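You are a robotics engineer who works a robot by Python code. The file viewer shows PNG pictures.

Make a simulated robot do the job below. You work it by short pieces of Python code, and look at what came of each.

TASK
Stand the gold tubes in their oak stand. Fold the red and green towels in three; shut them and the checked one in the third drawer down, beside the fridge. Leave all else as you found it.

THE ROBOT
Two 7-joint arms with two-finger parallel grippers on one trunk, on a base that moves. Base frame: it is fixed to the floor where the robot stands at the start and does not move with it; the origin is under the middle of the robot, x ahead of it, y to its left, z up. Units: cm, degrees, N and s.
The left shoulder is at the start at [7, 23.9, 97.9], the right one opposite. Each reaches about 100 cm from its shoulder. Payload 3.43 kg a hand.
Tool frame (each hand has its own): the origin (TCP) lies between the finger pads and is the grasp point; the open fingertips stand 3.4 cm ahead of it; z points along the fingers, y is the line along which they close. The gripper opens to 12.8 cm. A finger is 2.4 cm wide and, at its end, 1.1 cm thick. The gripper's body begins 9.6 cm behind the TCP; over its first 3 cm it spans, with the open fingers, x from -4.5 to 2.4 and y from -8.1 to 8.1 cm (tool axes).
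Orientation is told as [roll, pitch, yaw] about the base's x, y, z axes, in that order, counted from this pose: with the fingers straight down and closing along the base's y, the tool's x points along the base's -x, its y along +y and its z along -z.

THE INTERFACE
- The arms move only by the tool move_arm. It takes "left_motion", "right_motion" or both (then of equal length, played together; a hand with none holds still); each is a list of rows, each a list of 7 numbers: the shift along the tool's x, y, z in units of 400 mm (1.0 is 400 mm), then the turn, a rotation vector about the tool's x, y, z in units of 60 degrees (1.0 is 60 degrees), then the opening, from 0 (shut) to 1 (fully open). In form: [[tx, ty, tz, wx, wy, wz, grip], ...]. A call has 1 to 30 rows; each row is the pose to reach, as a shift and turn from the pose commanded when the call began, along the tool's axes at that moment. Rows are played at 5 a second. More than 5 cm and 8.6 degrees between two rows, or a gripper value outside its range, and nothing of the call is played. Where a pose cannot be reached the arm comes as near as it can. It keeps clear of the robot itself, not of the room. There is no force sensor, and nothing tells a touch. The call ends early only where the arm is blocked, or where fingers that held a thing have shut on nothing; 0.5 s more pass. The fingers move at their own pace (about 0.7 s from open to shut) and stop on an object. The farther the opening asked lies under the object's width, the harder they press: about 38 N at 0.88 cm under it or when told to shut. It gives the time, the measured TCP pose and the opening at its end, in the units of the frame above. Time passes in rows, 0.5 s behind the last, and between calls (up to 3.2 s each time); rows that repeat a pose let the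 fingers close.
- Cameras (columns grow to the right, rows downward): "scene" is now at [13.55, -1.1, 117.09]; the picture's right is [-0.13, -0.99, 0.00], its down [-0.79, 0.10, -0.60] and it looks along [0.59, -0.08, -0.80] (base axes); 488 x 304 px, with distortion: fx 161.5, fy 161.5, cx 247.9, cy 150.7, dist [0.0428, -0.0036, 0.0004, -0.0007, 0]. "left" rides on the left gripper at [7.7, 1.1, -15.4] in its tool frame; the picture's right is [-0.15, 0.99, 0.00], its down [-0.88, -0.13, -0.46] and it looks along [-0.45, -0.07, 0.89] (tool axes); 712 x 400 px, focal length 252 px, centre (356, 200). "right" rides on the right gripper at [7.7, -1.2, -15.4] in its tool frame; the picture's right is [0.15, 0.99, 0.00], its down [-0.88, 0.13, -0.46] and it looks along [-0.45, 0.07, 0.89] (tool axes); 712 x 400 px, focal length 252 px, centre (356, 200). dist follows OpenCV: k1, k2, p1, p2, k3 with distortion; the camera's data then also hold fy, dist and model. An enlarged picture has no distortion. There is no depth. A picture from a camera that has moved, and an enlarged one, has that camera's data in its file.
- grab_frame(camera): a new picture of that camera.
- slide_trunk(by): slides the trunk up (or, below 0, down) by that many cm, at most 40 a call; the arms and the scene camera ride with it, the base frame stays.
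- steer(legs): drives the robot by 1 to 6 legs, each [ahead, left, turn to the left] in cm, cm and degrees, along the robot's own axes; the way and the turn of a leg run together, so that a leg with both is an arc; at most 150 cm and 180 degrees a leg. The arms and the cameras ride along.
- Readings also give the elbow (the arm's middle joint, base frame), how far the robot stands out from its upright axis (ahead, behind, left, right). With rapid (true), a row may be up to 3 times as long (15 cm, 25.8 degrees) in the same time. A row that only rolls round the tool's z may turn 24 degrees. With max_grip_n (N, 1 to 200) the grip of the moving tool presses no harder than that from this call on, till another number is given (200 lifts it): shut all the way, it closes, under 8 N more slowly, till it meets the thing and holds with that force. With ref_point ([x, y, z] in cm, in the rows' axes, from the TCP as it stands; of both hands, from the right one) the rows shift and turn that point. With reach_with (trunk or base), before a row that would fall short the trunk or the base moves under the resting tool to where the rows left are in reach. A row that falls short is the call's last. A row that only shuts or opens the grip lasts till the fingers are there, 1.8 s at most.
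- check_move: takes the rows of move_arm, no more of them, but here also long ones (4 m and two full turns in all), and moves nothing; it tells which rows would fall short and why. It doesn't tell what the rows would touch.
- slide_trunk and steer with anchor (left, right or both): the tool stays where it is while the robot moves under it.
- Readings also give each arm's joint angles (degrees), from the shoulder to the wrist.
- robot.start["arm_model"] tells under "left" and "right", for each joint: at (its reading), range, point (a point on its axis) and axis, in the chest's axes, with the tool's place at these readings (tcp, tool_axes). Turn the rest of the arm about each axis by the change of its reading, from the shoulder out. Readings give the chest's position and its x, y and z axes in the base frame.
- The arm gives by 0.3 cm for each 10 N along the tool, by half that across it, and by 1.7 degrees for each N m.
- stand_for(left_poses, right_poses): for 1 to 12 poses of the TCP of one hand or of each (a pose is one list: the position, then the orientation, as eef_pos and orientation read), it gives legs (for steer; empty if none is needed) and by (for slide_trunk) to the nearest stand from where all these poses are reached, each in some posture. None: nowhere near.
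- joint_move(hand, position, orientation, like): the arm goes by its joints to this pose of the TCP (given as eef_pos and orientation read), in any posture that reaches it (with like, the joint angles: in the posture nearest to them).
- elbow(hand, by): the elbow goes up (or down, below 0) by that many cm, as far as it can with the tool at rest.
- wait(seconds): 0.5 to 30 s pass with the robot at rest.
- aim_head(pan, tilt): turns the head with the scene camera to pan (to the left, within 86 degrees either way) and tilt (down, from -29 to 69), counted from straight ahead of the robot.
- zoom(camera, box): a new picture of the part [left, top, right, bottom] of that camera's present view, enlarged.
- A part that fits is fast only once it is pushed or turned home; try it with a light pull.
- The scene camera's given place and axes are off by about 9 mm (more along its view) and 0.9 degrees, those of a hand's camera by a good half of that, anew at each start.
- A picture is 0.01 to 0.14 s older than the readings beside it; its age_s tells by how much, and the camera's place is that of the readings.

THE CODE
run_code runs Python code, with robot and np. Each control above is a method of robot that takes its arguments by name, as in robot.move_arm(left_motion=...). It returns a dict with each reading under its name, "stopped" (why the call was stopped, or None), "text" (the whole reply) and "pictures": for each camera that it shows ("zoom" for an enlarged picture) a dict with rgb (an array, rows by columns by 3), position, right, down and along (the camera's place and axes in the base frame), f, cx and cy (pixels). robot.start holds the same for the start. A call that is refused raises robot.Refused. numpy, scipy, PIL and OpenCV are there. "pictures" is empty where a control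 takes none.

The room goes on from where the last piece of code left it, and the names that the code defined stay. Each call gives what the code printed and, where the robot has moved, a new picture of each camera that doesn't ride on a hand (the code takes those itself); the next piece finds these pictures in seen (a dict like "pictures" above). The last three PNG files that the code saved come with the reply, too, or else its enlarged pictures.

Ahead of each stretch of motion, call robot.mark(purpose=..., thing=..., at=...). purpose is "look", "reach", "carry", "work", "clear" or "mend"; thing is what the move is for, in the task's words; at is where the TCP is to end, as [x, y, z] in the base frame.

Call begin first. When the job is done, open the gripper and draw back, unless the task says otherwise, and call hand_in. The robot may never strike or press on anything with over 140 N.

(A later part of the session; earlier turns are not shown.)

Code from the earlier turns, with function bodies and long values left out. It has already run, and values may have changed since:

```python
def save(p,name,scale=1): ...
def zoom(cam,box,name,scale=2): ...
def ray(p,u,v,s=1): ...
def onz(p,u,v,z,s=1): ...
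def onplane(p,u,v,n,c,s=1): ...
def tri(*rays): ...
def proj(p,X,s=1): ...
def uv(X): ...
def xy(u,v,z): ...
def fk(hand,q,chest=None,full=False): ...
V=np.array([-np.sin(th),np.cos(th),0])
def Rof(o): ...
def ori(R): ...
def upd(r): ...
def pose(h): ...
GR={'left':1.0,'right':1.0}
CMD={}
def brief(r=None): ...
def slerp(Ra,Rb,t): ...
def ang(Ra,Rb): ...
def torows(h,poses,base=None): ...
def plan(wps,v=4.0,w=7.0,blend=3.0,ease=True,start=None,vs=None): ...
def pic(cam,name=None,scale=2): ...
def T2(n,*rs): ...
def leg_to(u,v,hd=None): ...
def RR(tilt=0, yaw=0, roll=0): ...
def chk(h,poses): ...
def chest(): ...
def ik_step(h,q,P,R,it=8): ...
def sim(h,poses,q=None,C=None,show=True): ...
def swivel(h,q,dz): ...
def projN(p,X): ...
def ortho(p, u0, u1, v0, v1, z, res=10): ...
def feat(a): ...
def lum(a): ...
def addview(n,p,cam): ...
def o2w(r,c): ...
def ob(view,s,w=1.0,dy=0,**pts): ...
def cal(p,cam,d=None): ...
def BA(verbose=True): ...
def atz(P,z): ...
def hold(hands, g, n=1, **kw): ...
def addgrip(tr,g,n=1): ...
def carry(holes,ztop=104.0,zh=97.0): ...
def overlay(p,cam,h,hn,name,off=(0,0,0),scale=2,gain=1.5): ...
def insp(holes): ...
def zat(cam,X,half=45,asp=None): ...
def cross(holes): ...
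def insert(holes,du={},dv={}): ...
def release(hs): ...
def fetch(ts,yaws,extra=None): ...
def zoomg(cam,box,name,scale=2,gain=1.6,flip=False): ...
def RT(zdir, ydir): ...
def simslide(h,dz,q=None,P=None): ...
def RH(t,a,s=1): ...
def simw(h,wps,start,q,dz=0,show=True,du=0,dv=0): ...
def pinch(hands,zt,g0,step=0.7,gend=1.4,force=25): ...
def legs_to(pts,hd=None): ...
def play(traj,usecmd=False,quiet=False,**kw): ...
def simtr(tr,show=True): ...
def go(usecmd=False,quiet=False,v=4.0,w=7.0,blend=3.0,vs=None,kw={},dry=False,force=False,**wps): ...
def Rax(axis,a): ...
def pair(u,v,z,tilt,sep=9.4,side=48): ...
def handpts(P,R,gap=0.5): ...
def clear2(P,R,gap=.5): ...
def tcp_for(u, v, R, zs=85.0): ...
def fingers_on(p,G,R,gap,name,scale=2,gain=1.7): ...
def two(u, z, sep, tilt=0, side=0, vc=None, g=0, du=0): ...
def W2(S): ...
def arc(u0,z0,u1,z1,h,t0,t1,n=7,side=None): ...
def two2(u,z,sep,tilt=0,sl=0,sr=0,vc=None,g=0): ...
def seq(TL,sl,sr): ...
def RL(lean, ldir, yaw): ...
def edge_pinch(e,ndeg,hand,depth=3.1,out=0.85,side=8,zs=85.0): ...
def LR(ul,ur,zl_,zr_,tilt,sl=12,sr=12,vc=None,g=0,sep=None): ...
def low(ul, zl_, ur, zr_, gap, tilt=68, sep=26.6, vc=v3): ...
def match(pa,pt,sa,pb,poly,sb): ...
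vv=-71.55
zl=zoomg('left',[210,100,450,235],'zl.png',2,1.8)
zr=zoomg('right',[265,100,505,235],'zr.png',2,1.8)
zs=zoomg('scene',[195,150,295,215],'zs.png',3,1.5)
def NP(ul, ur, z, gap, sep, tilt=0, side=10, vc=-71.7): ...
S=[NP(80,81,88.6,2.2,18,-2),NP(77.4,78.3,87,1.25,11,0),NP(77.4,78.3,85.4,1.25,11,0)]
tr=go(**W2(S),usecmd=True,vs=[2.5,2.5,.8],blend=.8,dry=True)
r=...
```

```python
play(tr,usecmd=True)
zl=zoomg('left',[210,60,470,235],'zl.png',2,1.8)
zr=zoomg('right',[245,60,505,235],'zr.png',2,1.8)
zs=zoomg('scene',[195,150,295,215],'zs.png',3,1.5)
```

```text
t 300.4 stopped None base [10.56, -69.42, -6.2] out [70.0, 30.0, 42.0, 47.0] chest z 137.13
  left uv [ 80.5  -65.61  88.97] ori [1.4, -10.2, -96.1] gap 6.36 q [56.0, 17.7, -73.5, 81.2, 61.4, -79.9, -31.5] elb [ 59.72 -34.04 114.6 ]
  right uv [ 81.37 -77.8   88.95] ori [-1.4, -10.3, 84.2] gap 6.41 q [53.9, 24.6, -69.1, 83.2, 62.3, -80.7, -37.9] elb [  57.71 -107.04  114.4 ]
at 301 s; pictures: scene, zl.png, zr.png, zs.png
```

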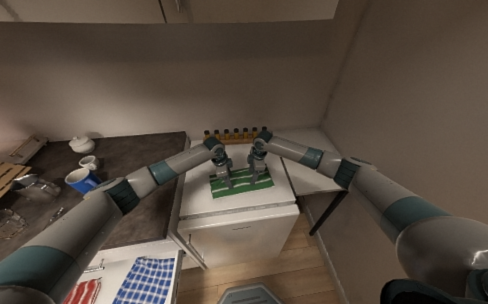

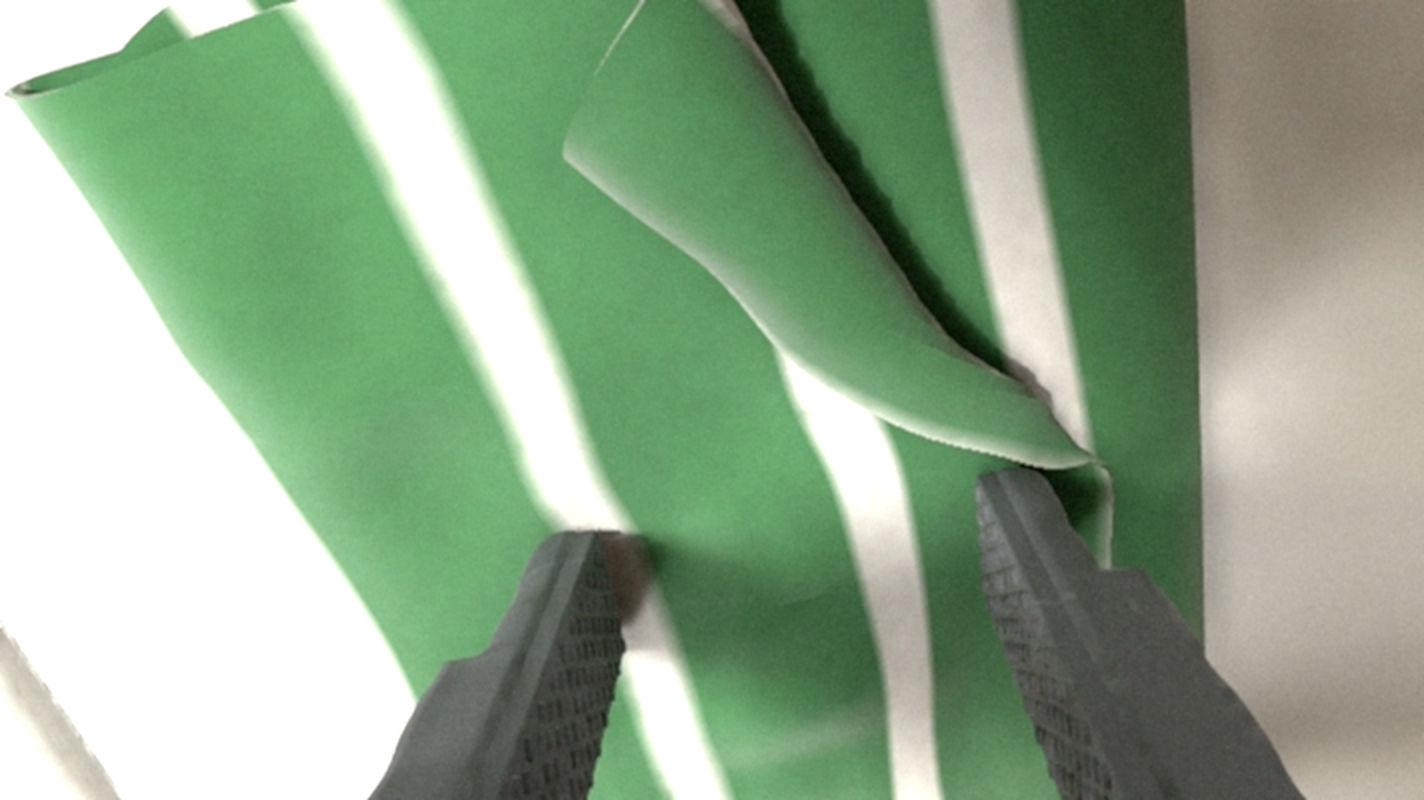

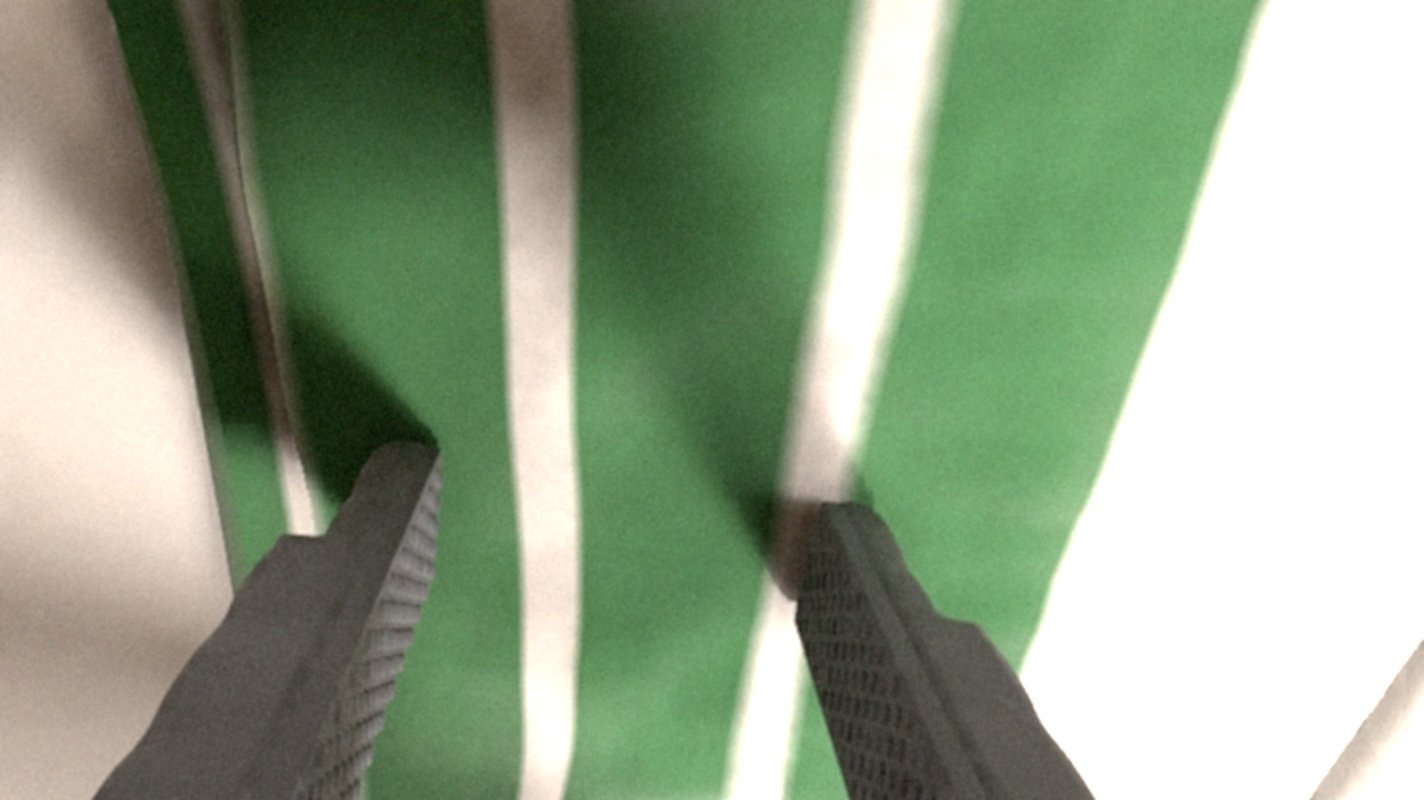

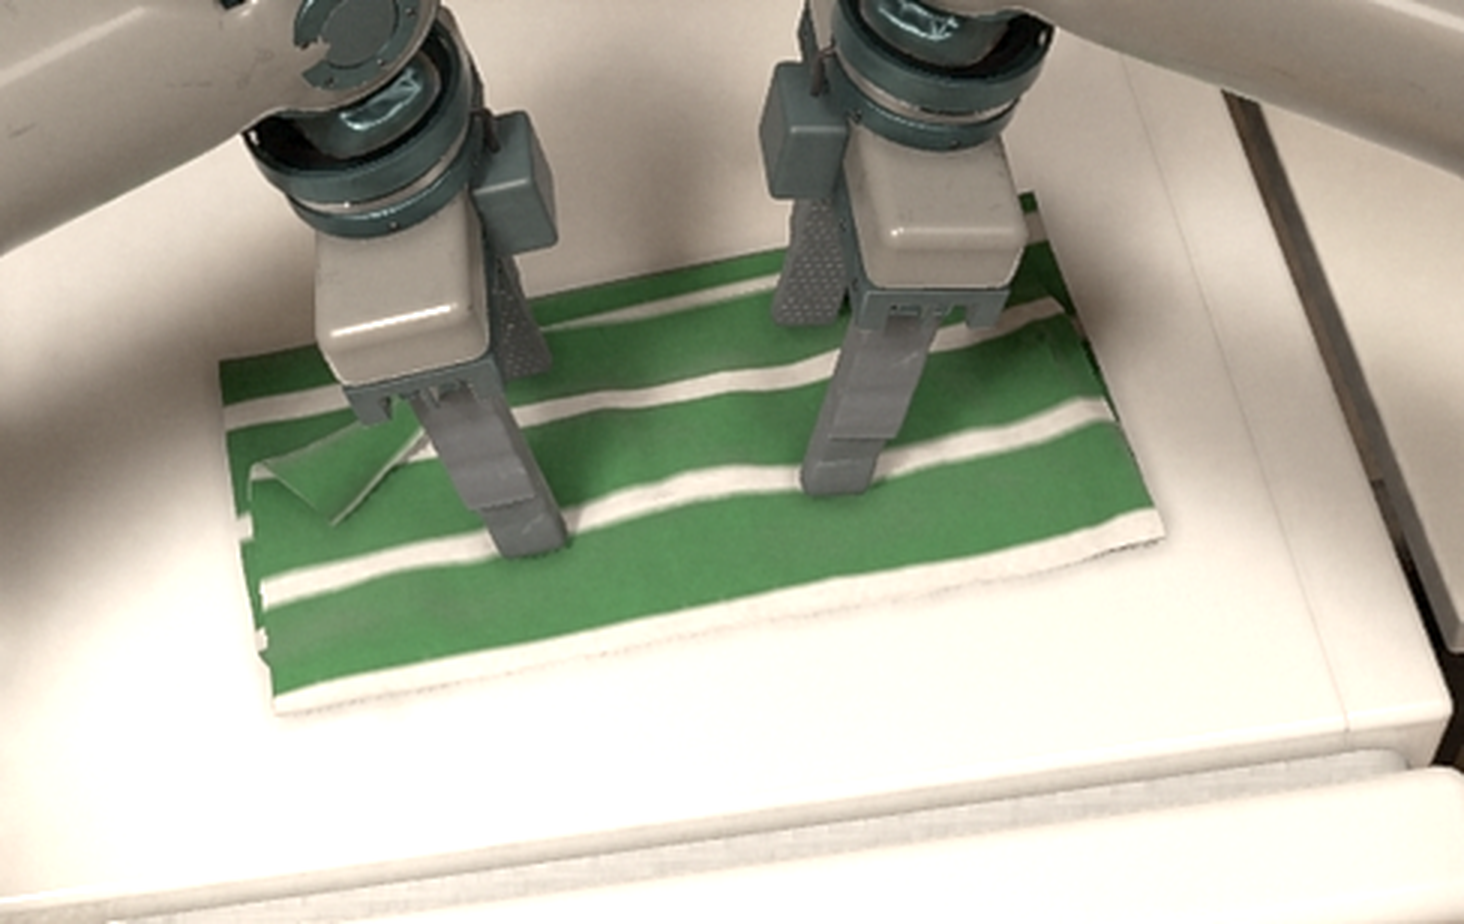

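```python
def one(h,u,v,z,gap,tilt=0,side=10,yaw=0):
    R=Rax(V,-tilt)@RR(side,(-90 if h=='left' else 90)+yaw); return (xy(u,v,z)-R[:,2]*3.4,R,gap/12.8)
W=[one('left',80.3,-65.3,85.78,6.4,-1.5),one('left',80.1,-61,85.78,6.4,-1.5),one('left',80.7,-57.4,85.78,6.4,-1.5)]
go(left=W,usecmd=True,v=1.2,blend=1)
zl=zoomg('left',[210,80,470,235],'zl.png',2,1.8)
zs=zoomg('scene',[195,150,295,215],'zs.png',3,1.5)
```

```text
t 303.1 stopped None base [10.56, -69.43, -6.2] out [70.0, 30.0, 48.0, 47.0] chest z 137.19
  left uv [ 80.76 -56.79  89.24] ori [-1.2, -9.9, -95.7] gap 6.36 q [56.0, 26.4, -72.0, 83.1, 66.8, -80.4, -38.1] elb [ 58.06 -27.78 115.8 ]
  right uv [ 81.36 -77.76  88.95] ori [-1.4, -10.2, 84.2] gap 6.41 q [53.8, 24.5, -69.1, 83.2, 62.3, -80.6, -37.9] elb [  57.61 -107.05  114.4 ]
at 303 s; pictures: scene, zl.png, zs.png
```

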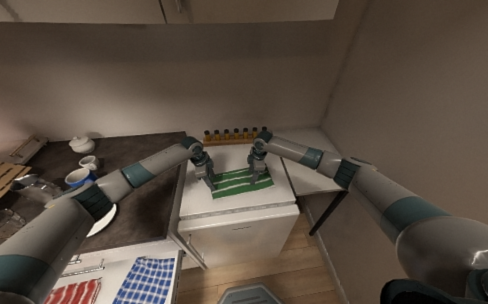

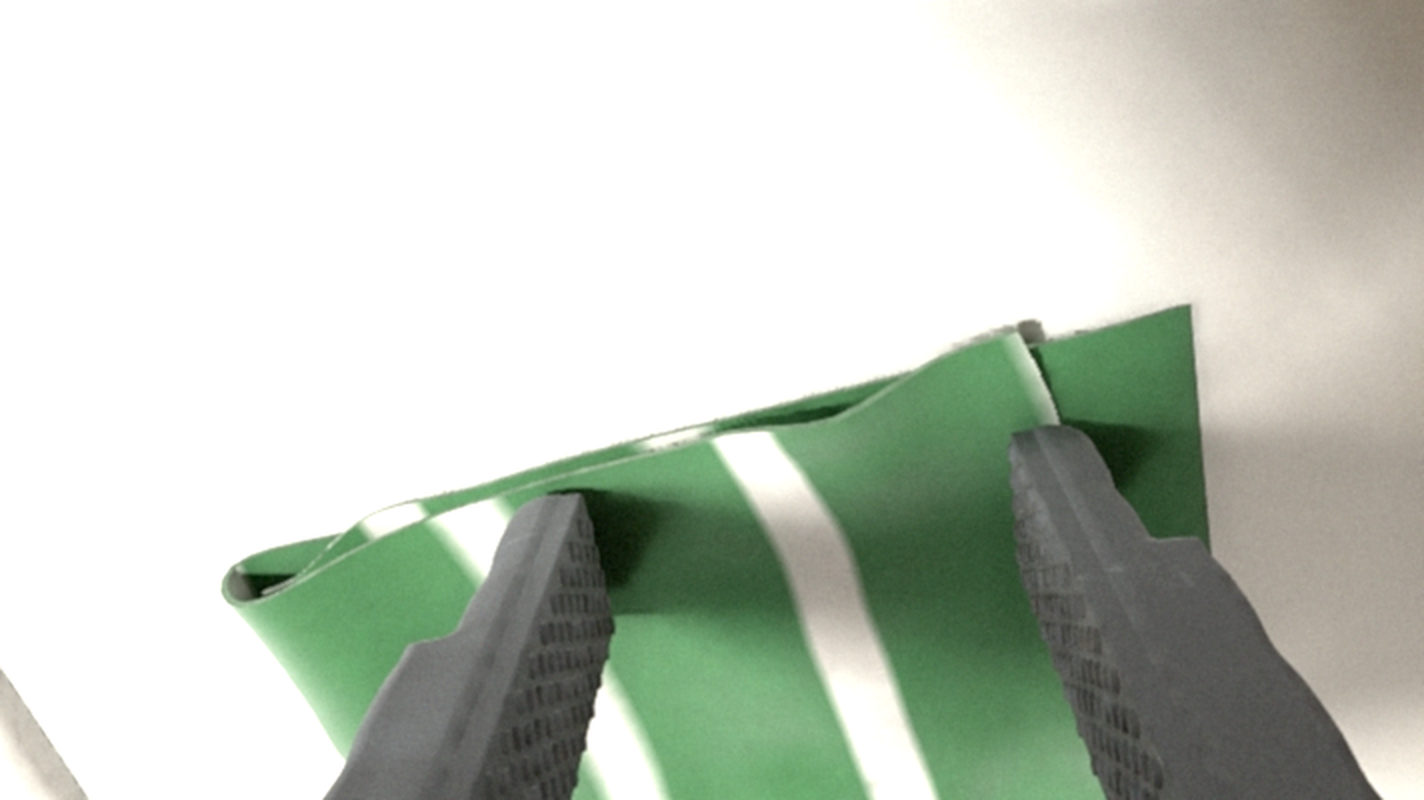

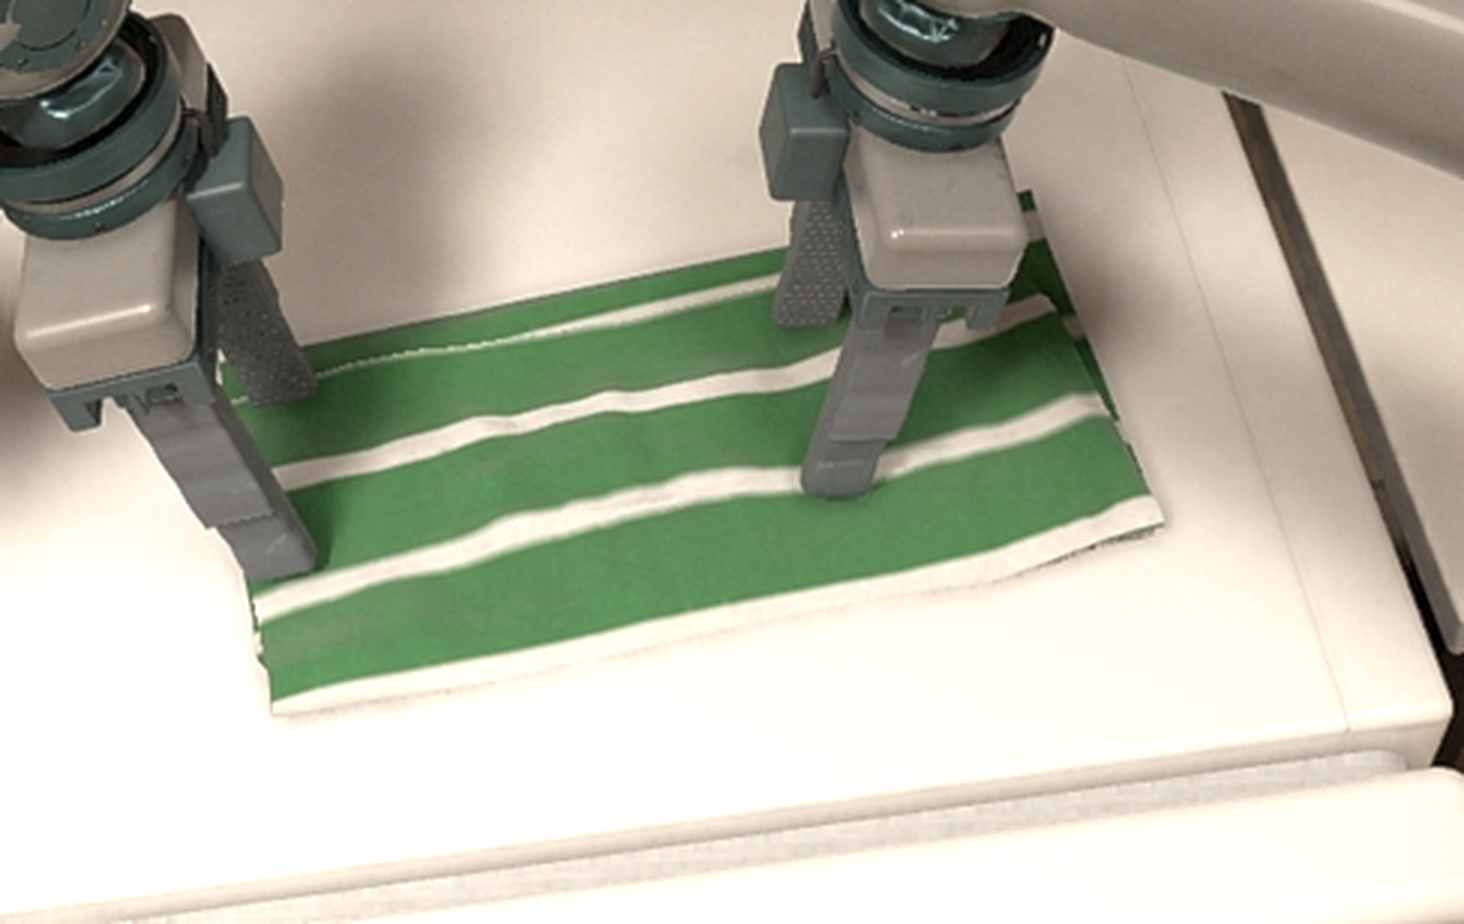

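```python
robot.mark(purpose='reach',thing='folded green towel, all three layers at its far side',at=[float(x) for x in xy(87.5,-85,88.8)])
Wl=[one('left',81.3,-57.4,87.3,6.4,-2),one('left',85.2,-57.4,87.5,5.0,-4,8,4)]
Wr=[one('right',82,-78,87.3,6.4,0),one('right',87.6,-84.7,87.5,5.0,-4,8,4)]
go(left=Wl,right=Wr,usecmd=True,vs=[1.2,2.5],blend=1)
zl=zoomg('left',[210,100,450,235],'zl.png',2,1.8)
zr=zoomg('right',[265,100,505,235],'zr.png',2,1.8)
zs=zoomg('scene',[195,150,295,215],'zs.png',3,1.5)
```

```text
t 304.9 stopped None base [10.56, -69.42, -6.2] out [78.0, 30.0, 45.0, 47.0] chest z 137.19
  left uv [ 85.36 -56.95  91.03] ori [-3.8, -7.8, -91.6] gap 5.09 q [60.2, 21.2, -71.0, 71.2, 69.3, -83.8, -40.5] elb [ 60.65 -31.43 117.7 ]
  right uv [ 87.83 -85.17  90.92] ori [3.9, -8.4, 87.5] gap 5.11 q [60.3, 23.1, -67.4, 64.1, 70.4, -85.1, -58.1] elb [  60.32 -106.06  118.2 ]
at 305 s; pictures: scene, zl.png, zr.png, zs.png
```

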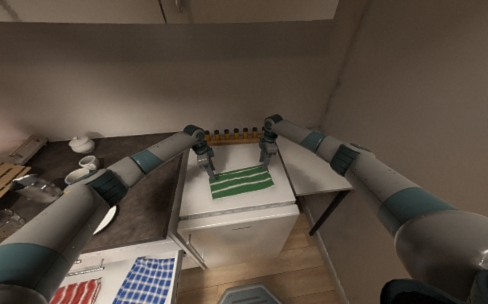

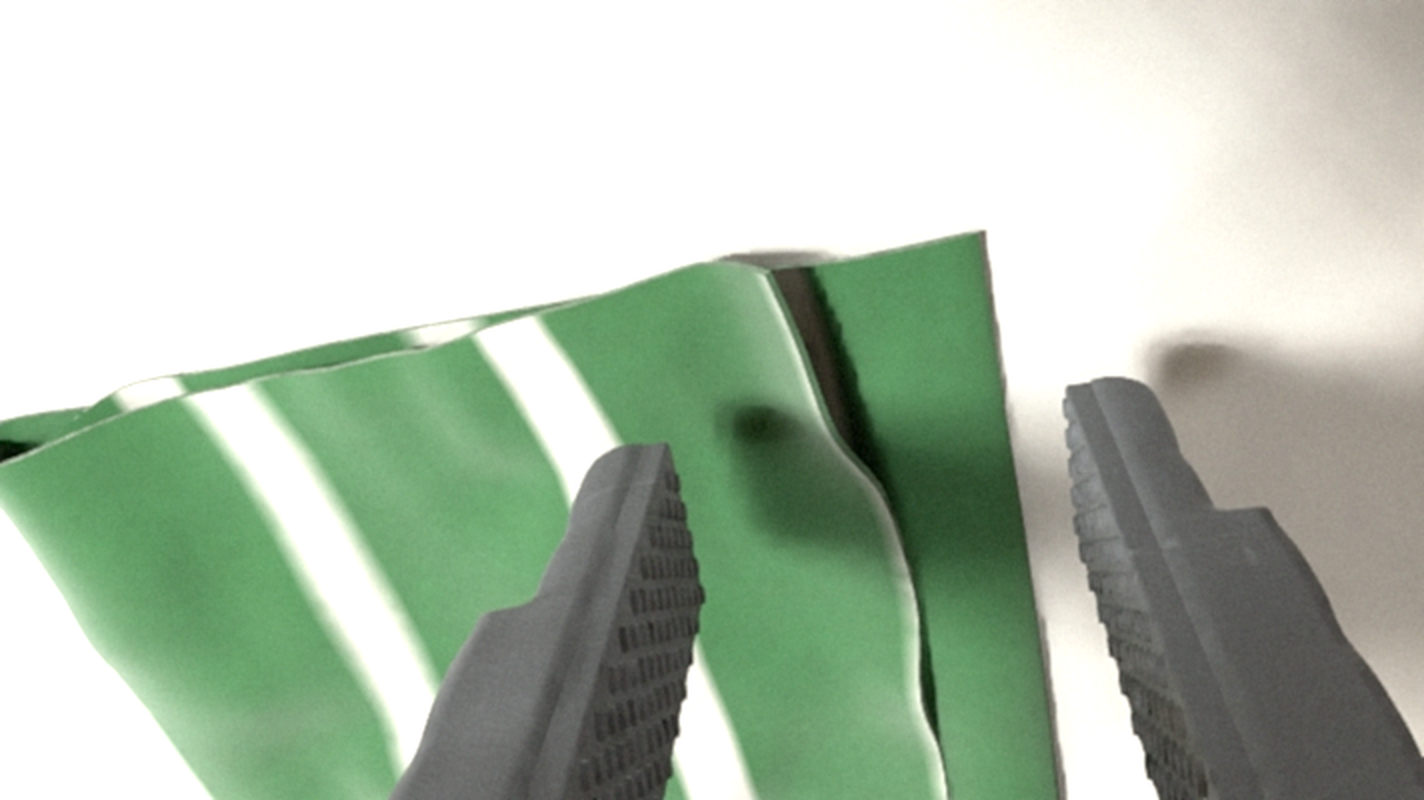

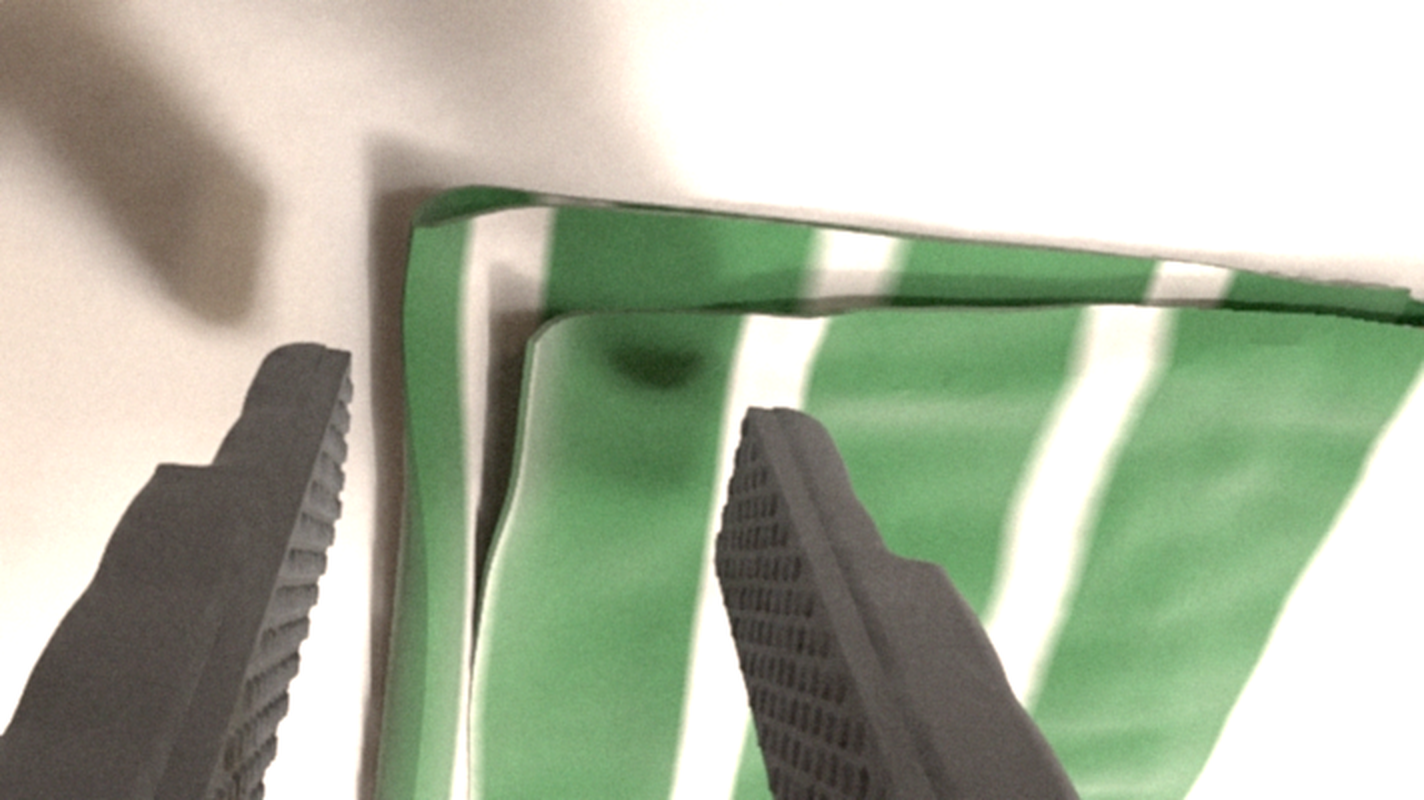

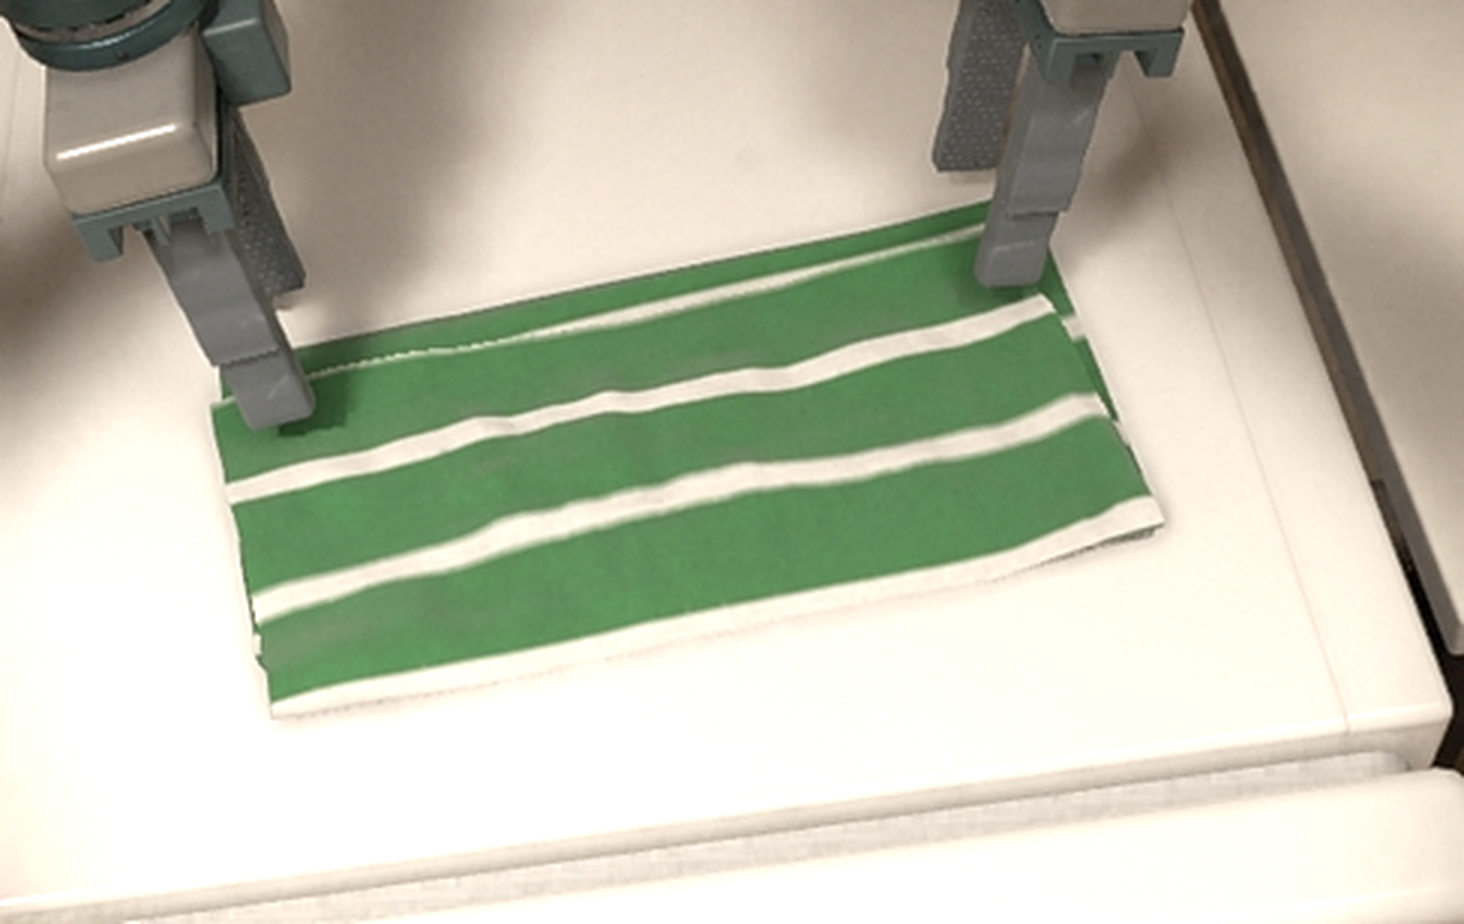

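```python
for n,p,pts,z in[('L hem',zl,[(770,272),(830,420),(890,510),(920,640)],85.9),('L cr1',zl,[(984,232),(1008,420),(1035,620)],85.4),('R hem',zr,[(535,340),(517,480),(480,600)],86.0),('R cr1',zr,[(413,226),(404,350),(400,550)],86.0),('R side top',zr,[(640,312),(780,315)],85.6),('R side base',zr,[(640,207),(780,225)],85.2),('L side',zl,[(700,263),(600,294)],85.4)]:
    print(n,[uv(onz(p,*q,z,2))[:2].round(1).tolist() for q in pts])
print([uv(onz(zs,*q,85.7,3)).round(1).tolist() for q in[(273,714),(700,632),(1163,523)]])
```

```text
L hem [[83.9, -54.9], [84.5, -57.2], [85.2, -58.8], [85.5, -61.2]]
L cr1 [[86.8, -54.7], [87.0, -57.6], [87.4, -61.3]]
R hem [[87.7, -85.6], [87.5, -83.3], [87.6, -81.0]]
R cr1 [[89.7, -86.9], [89.5, -85.1], [89.0, -81.7]]
R side top [[86.3, -86.1], [84.3, -86.5]]
R side base [[86.6, -87.5], [84.6, -87.6]]
L side [[82.8, -54.9], [81.3, -55.2]]
[[71.4, -57.1, 85.7], [72.4, -71.7, 85.7], [74.4, -88.7, 85.7]]
at 305 s; pictures: none, as the robot has not moved
```

```python
zt=85.0+0.1+1.2*np.sin(np.radians(8))+0.12
def PP(gap,z,g=None):
    c,s=np.cos(np.radians(4))*gap/2,np.sin(np.radians(4))*gap/2
    a=one('left',82.9+c,-57.55+s,z,gap,-4,8,4); b=one('right',85.6+c,-84.75+s,z,gap,-4,8,4)
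    return (a,b) if g is None else ((a[0],a[1],g),(b[0],b[1],g))
tr=plan(W2([PP(4.9,86.6),PP(4.9,zt)]),v=1.0,blend=.4,start={h:(*CMD[h],GR[h]) for h in CMD})
for a in [PP(g,zt+(4.9-g)*0.02) for g in(4.2,3.5,2.8,2.1,1.4)]+[PP(.8,zt+.1,0)]*2: tr['left'].append(a[0]); tr['right'].append(a[1])
print(simtr(tr,False)); play(tr,usecmd=True,max_grip_n=25)
zl=zoomg('left',[260,110,440,212],'zl.png',2,1.9)
zr=zoomg('right',[275,105,455,207],'zr.png',2,1.9)
zs=zoomg('scene',[195,150,295,215],'zs.png',3,1.5)
```

```text
True
t 307.4 stopped None base [10.56, -69.42, -6.2] out [76.0, 30.0, 46.0, 47.0] chest z 137.19
  left uv [ 83.47 -57.02  89.01] ori [-3.9, -7.8, -91.4] gap 0.29 q [57.7, 22.2, -71.3, 73.9, 67.9, -82.6, -38.8] elb [ 59.69 -30.83 116.3 ]
  right uv [ 86.24 -85.19  88.94] ori [4.1, -8.4, 87.5] gap 0.29 q [58.0, 24.0, -67.5, 66.2, 69.4, -84.0, -57.0] elb [  59.38 -106.66  116.9 ]
at 308 s; pictures: scene, zl.png, zr.png, zs.png
```

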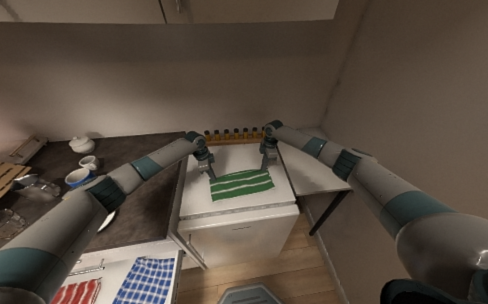

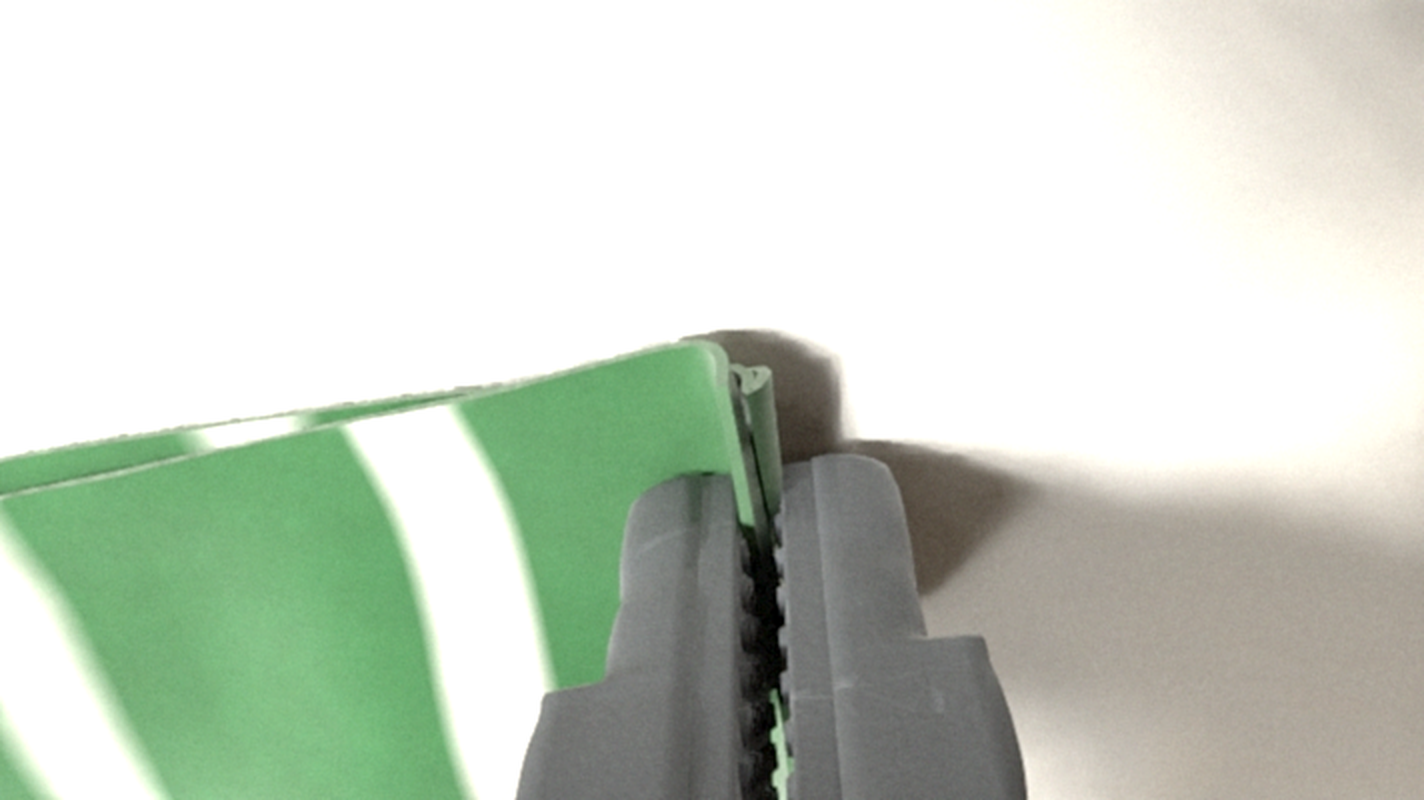

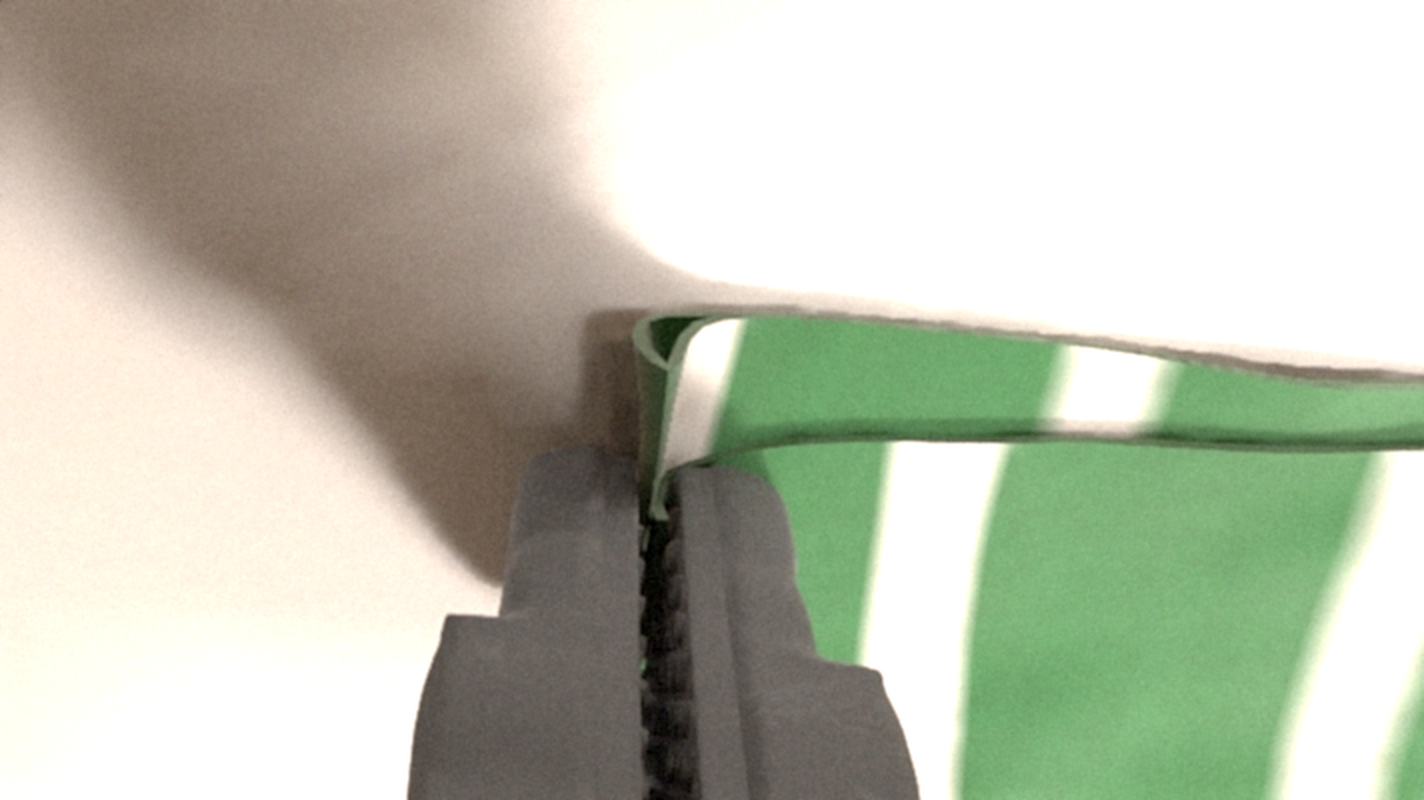

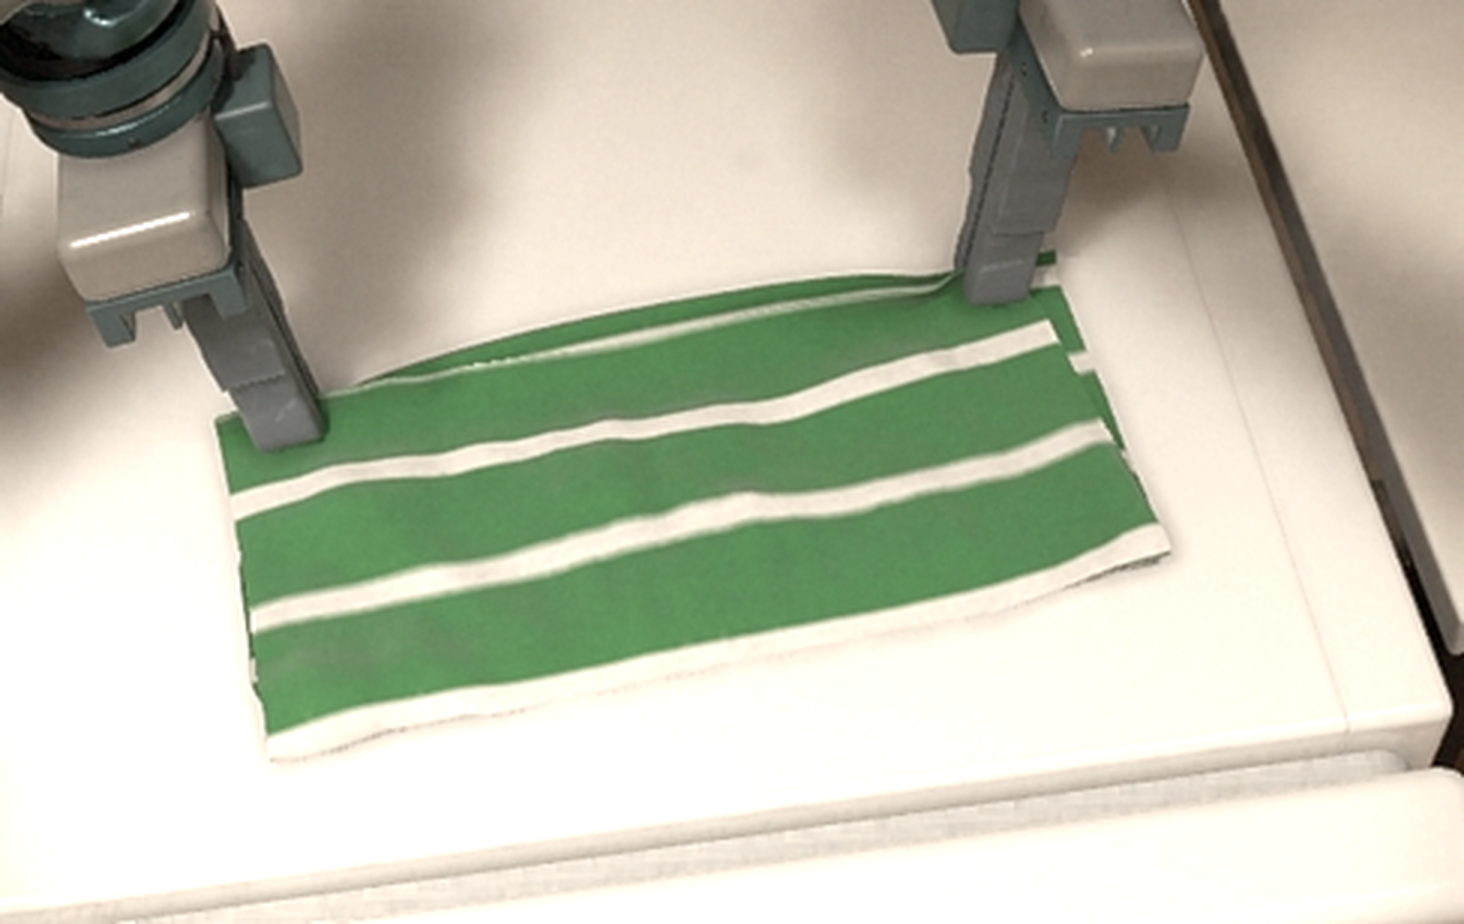

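```python
SEP=27.3; vc=-71.2
robot.mark(purpose='carry',thing='folded green towel to the third drawer',at=[float(x) for x in xy(39,6,52)])
S=[(one('left',83,-57.55,88,0,-2,8,3),one('right',85.3,-84.75,88,0,-2,8,3)),(one('left',80.5,-57.55,93,0,4,8,1),one('right',81.7,-84.8,93,0,4,8,1)),two2(74,98.5,SEP,10,8,8,vc),two2(67,100.5,SEP,12,8,8,vc)]
go(**W2(S),usecmd=True,vs=[1.8,2.5,3,3])
pl=cal(pic('left','l.png',2),'left'); pr=cal(pic('right','r.png',2),'right')
zs=zoomg('scene',[185,170,305,245],'zs.png',3,1.5)
```

```text
t 310.6 stopped None base [10.56, -69.42, -6.2] out [53.0, 30.0, 55.0, 60.0] chest z 137.15
  left uv [ 66.26 -57.06 103.82] ori [12.0, -7.9, -97.3] gap 0.29 q [58.8, 36.4, -71.1, 130.1, 58.5, -96.0, -5.7] elb [ 56.17 -21.14 119.3 ]
  right uv [ 66.22 -85.31 103.85] ori [-12.0, -7.8, 85.8] gap 0.29 q [54.5, 45.0, -65.2, 132.0, 60.1, -94.2, -13.6] elb [  51.63 -120.22  119.5 ]
at 312 s; pictures: scene, l.png, r.png, zs.png
```

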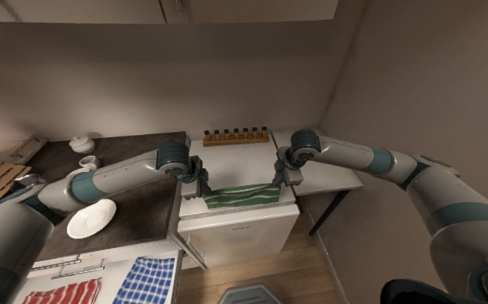

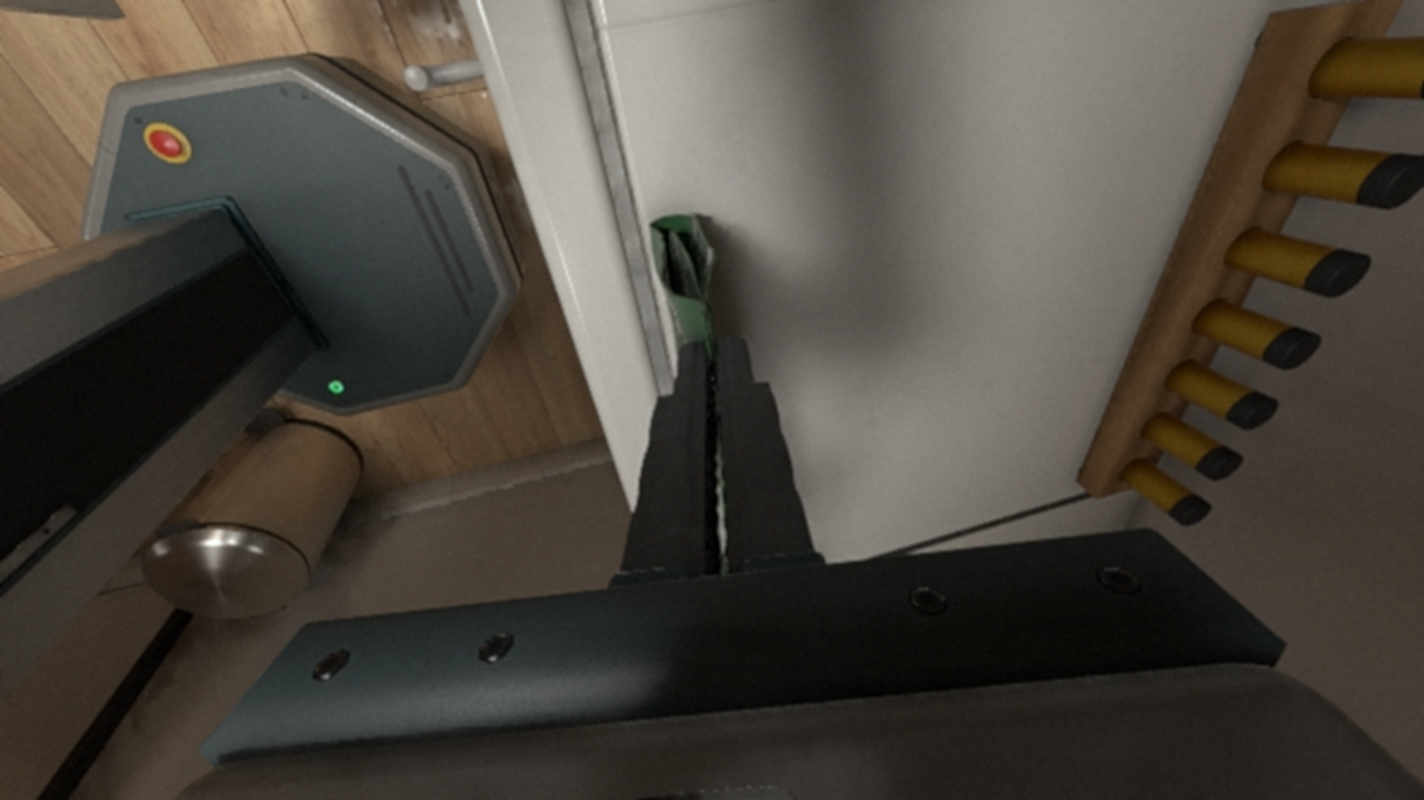

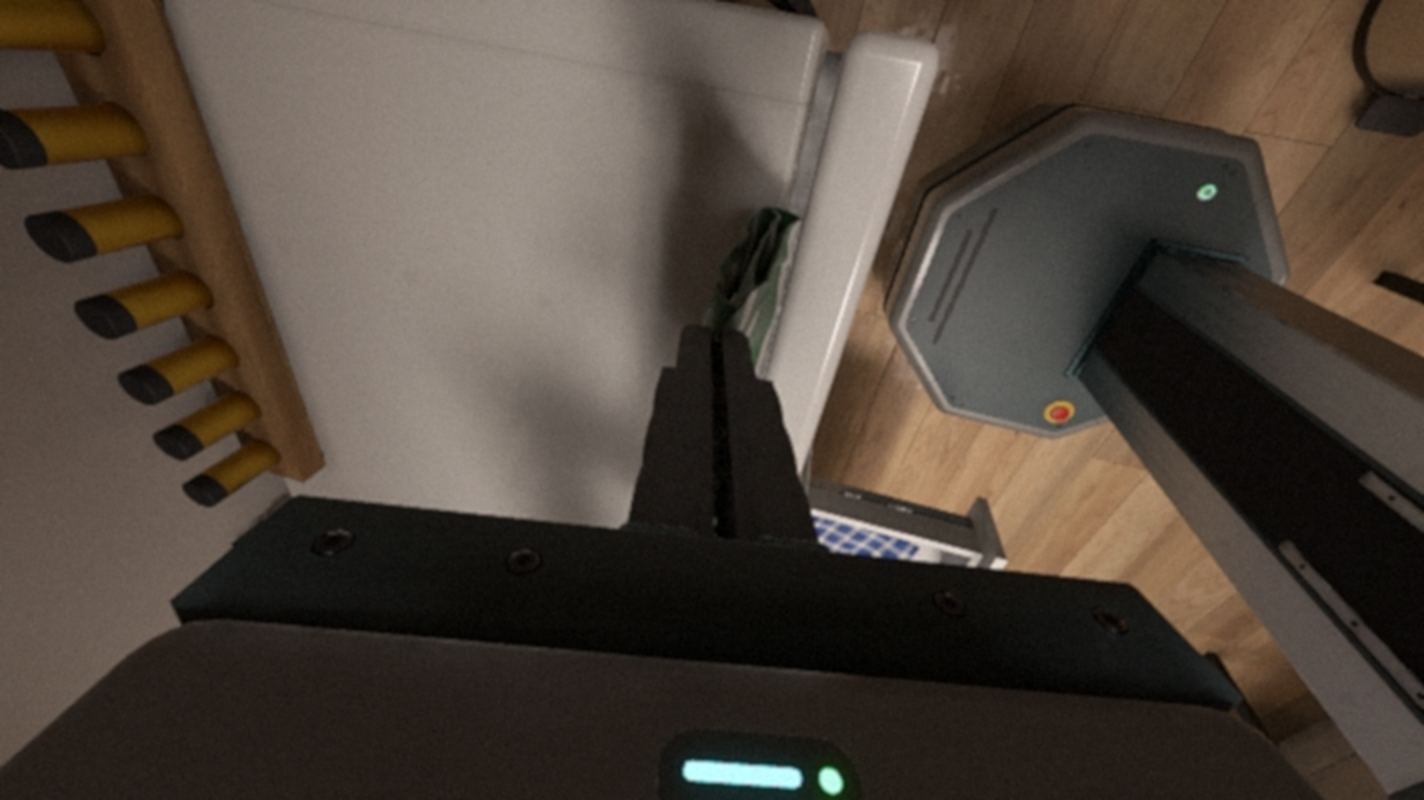

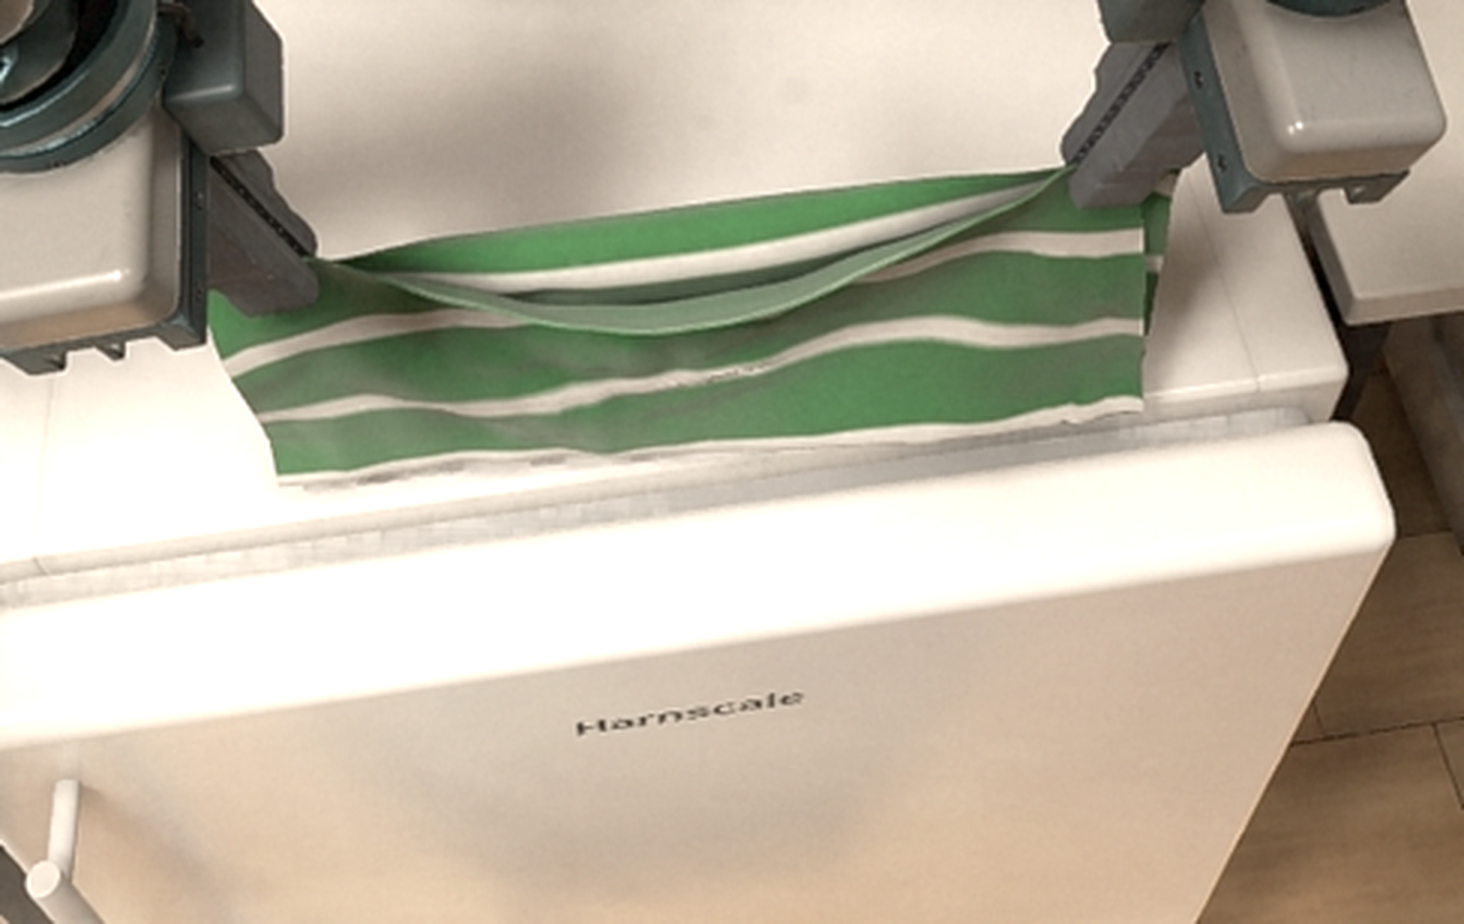

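```python
L=legs_to([(-3,-56),(-7.5,23.5)]); print(L)
upd(robot.steer(legs=L)); CMD.clear()
upd(robot.slide_trunk(by=-22)); CMD.clear(); brief()
ps=cal(pic('scene','s.png',3),'scene')
pl=cal(pic('left','l.png',2),'left'); pr=cal(pic('right','r.png',2),'right')
```

```text
[[-20.671201455676584, 11.912717852822647, 0.2999999999999998], [-4.500000000000001, 79.50000000000001, 0.0]]
t 321.6 stopped None base [-5.66, 25.17, -5.9] out [53.0, 30.0, 55.0, 60.0] chest z 115.16
  left uv [40.47 35.14 82.  ] ori [12.3, -7.8, -97.4] gap 0.29 q [59.0, 36.4, -71.3, 130.4, 58.4, -96.1, -5.5] elb [30.55 71.12 97.4 ]
  right uv [40.49  6.88 81.95] ori [-12.0, -7.8, 85.8] gap 0.29 q [54.7, 45.1, -65.2, 131.9, 60.3, -94.2, -13.8] elb [ 25.91 -27.98  97.6 ]
at 322 s; pictures: scene, s.png, l.png, r.png
```

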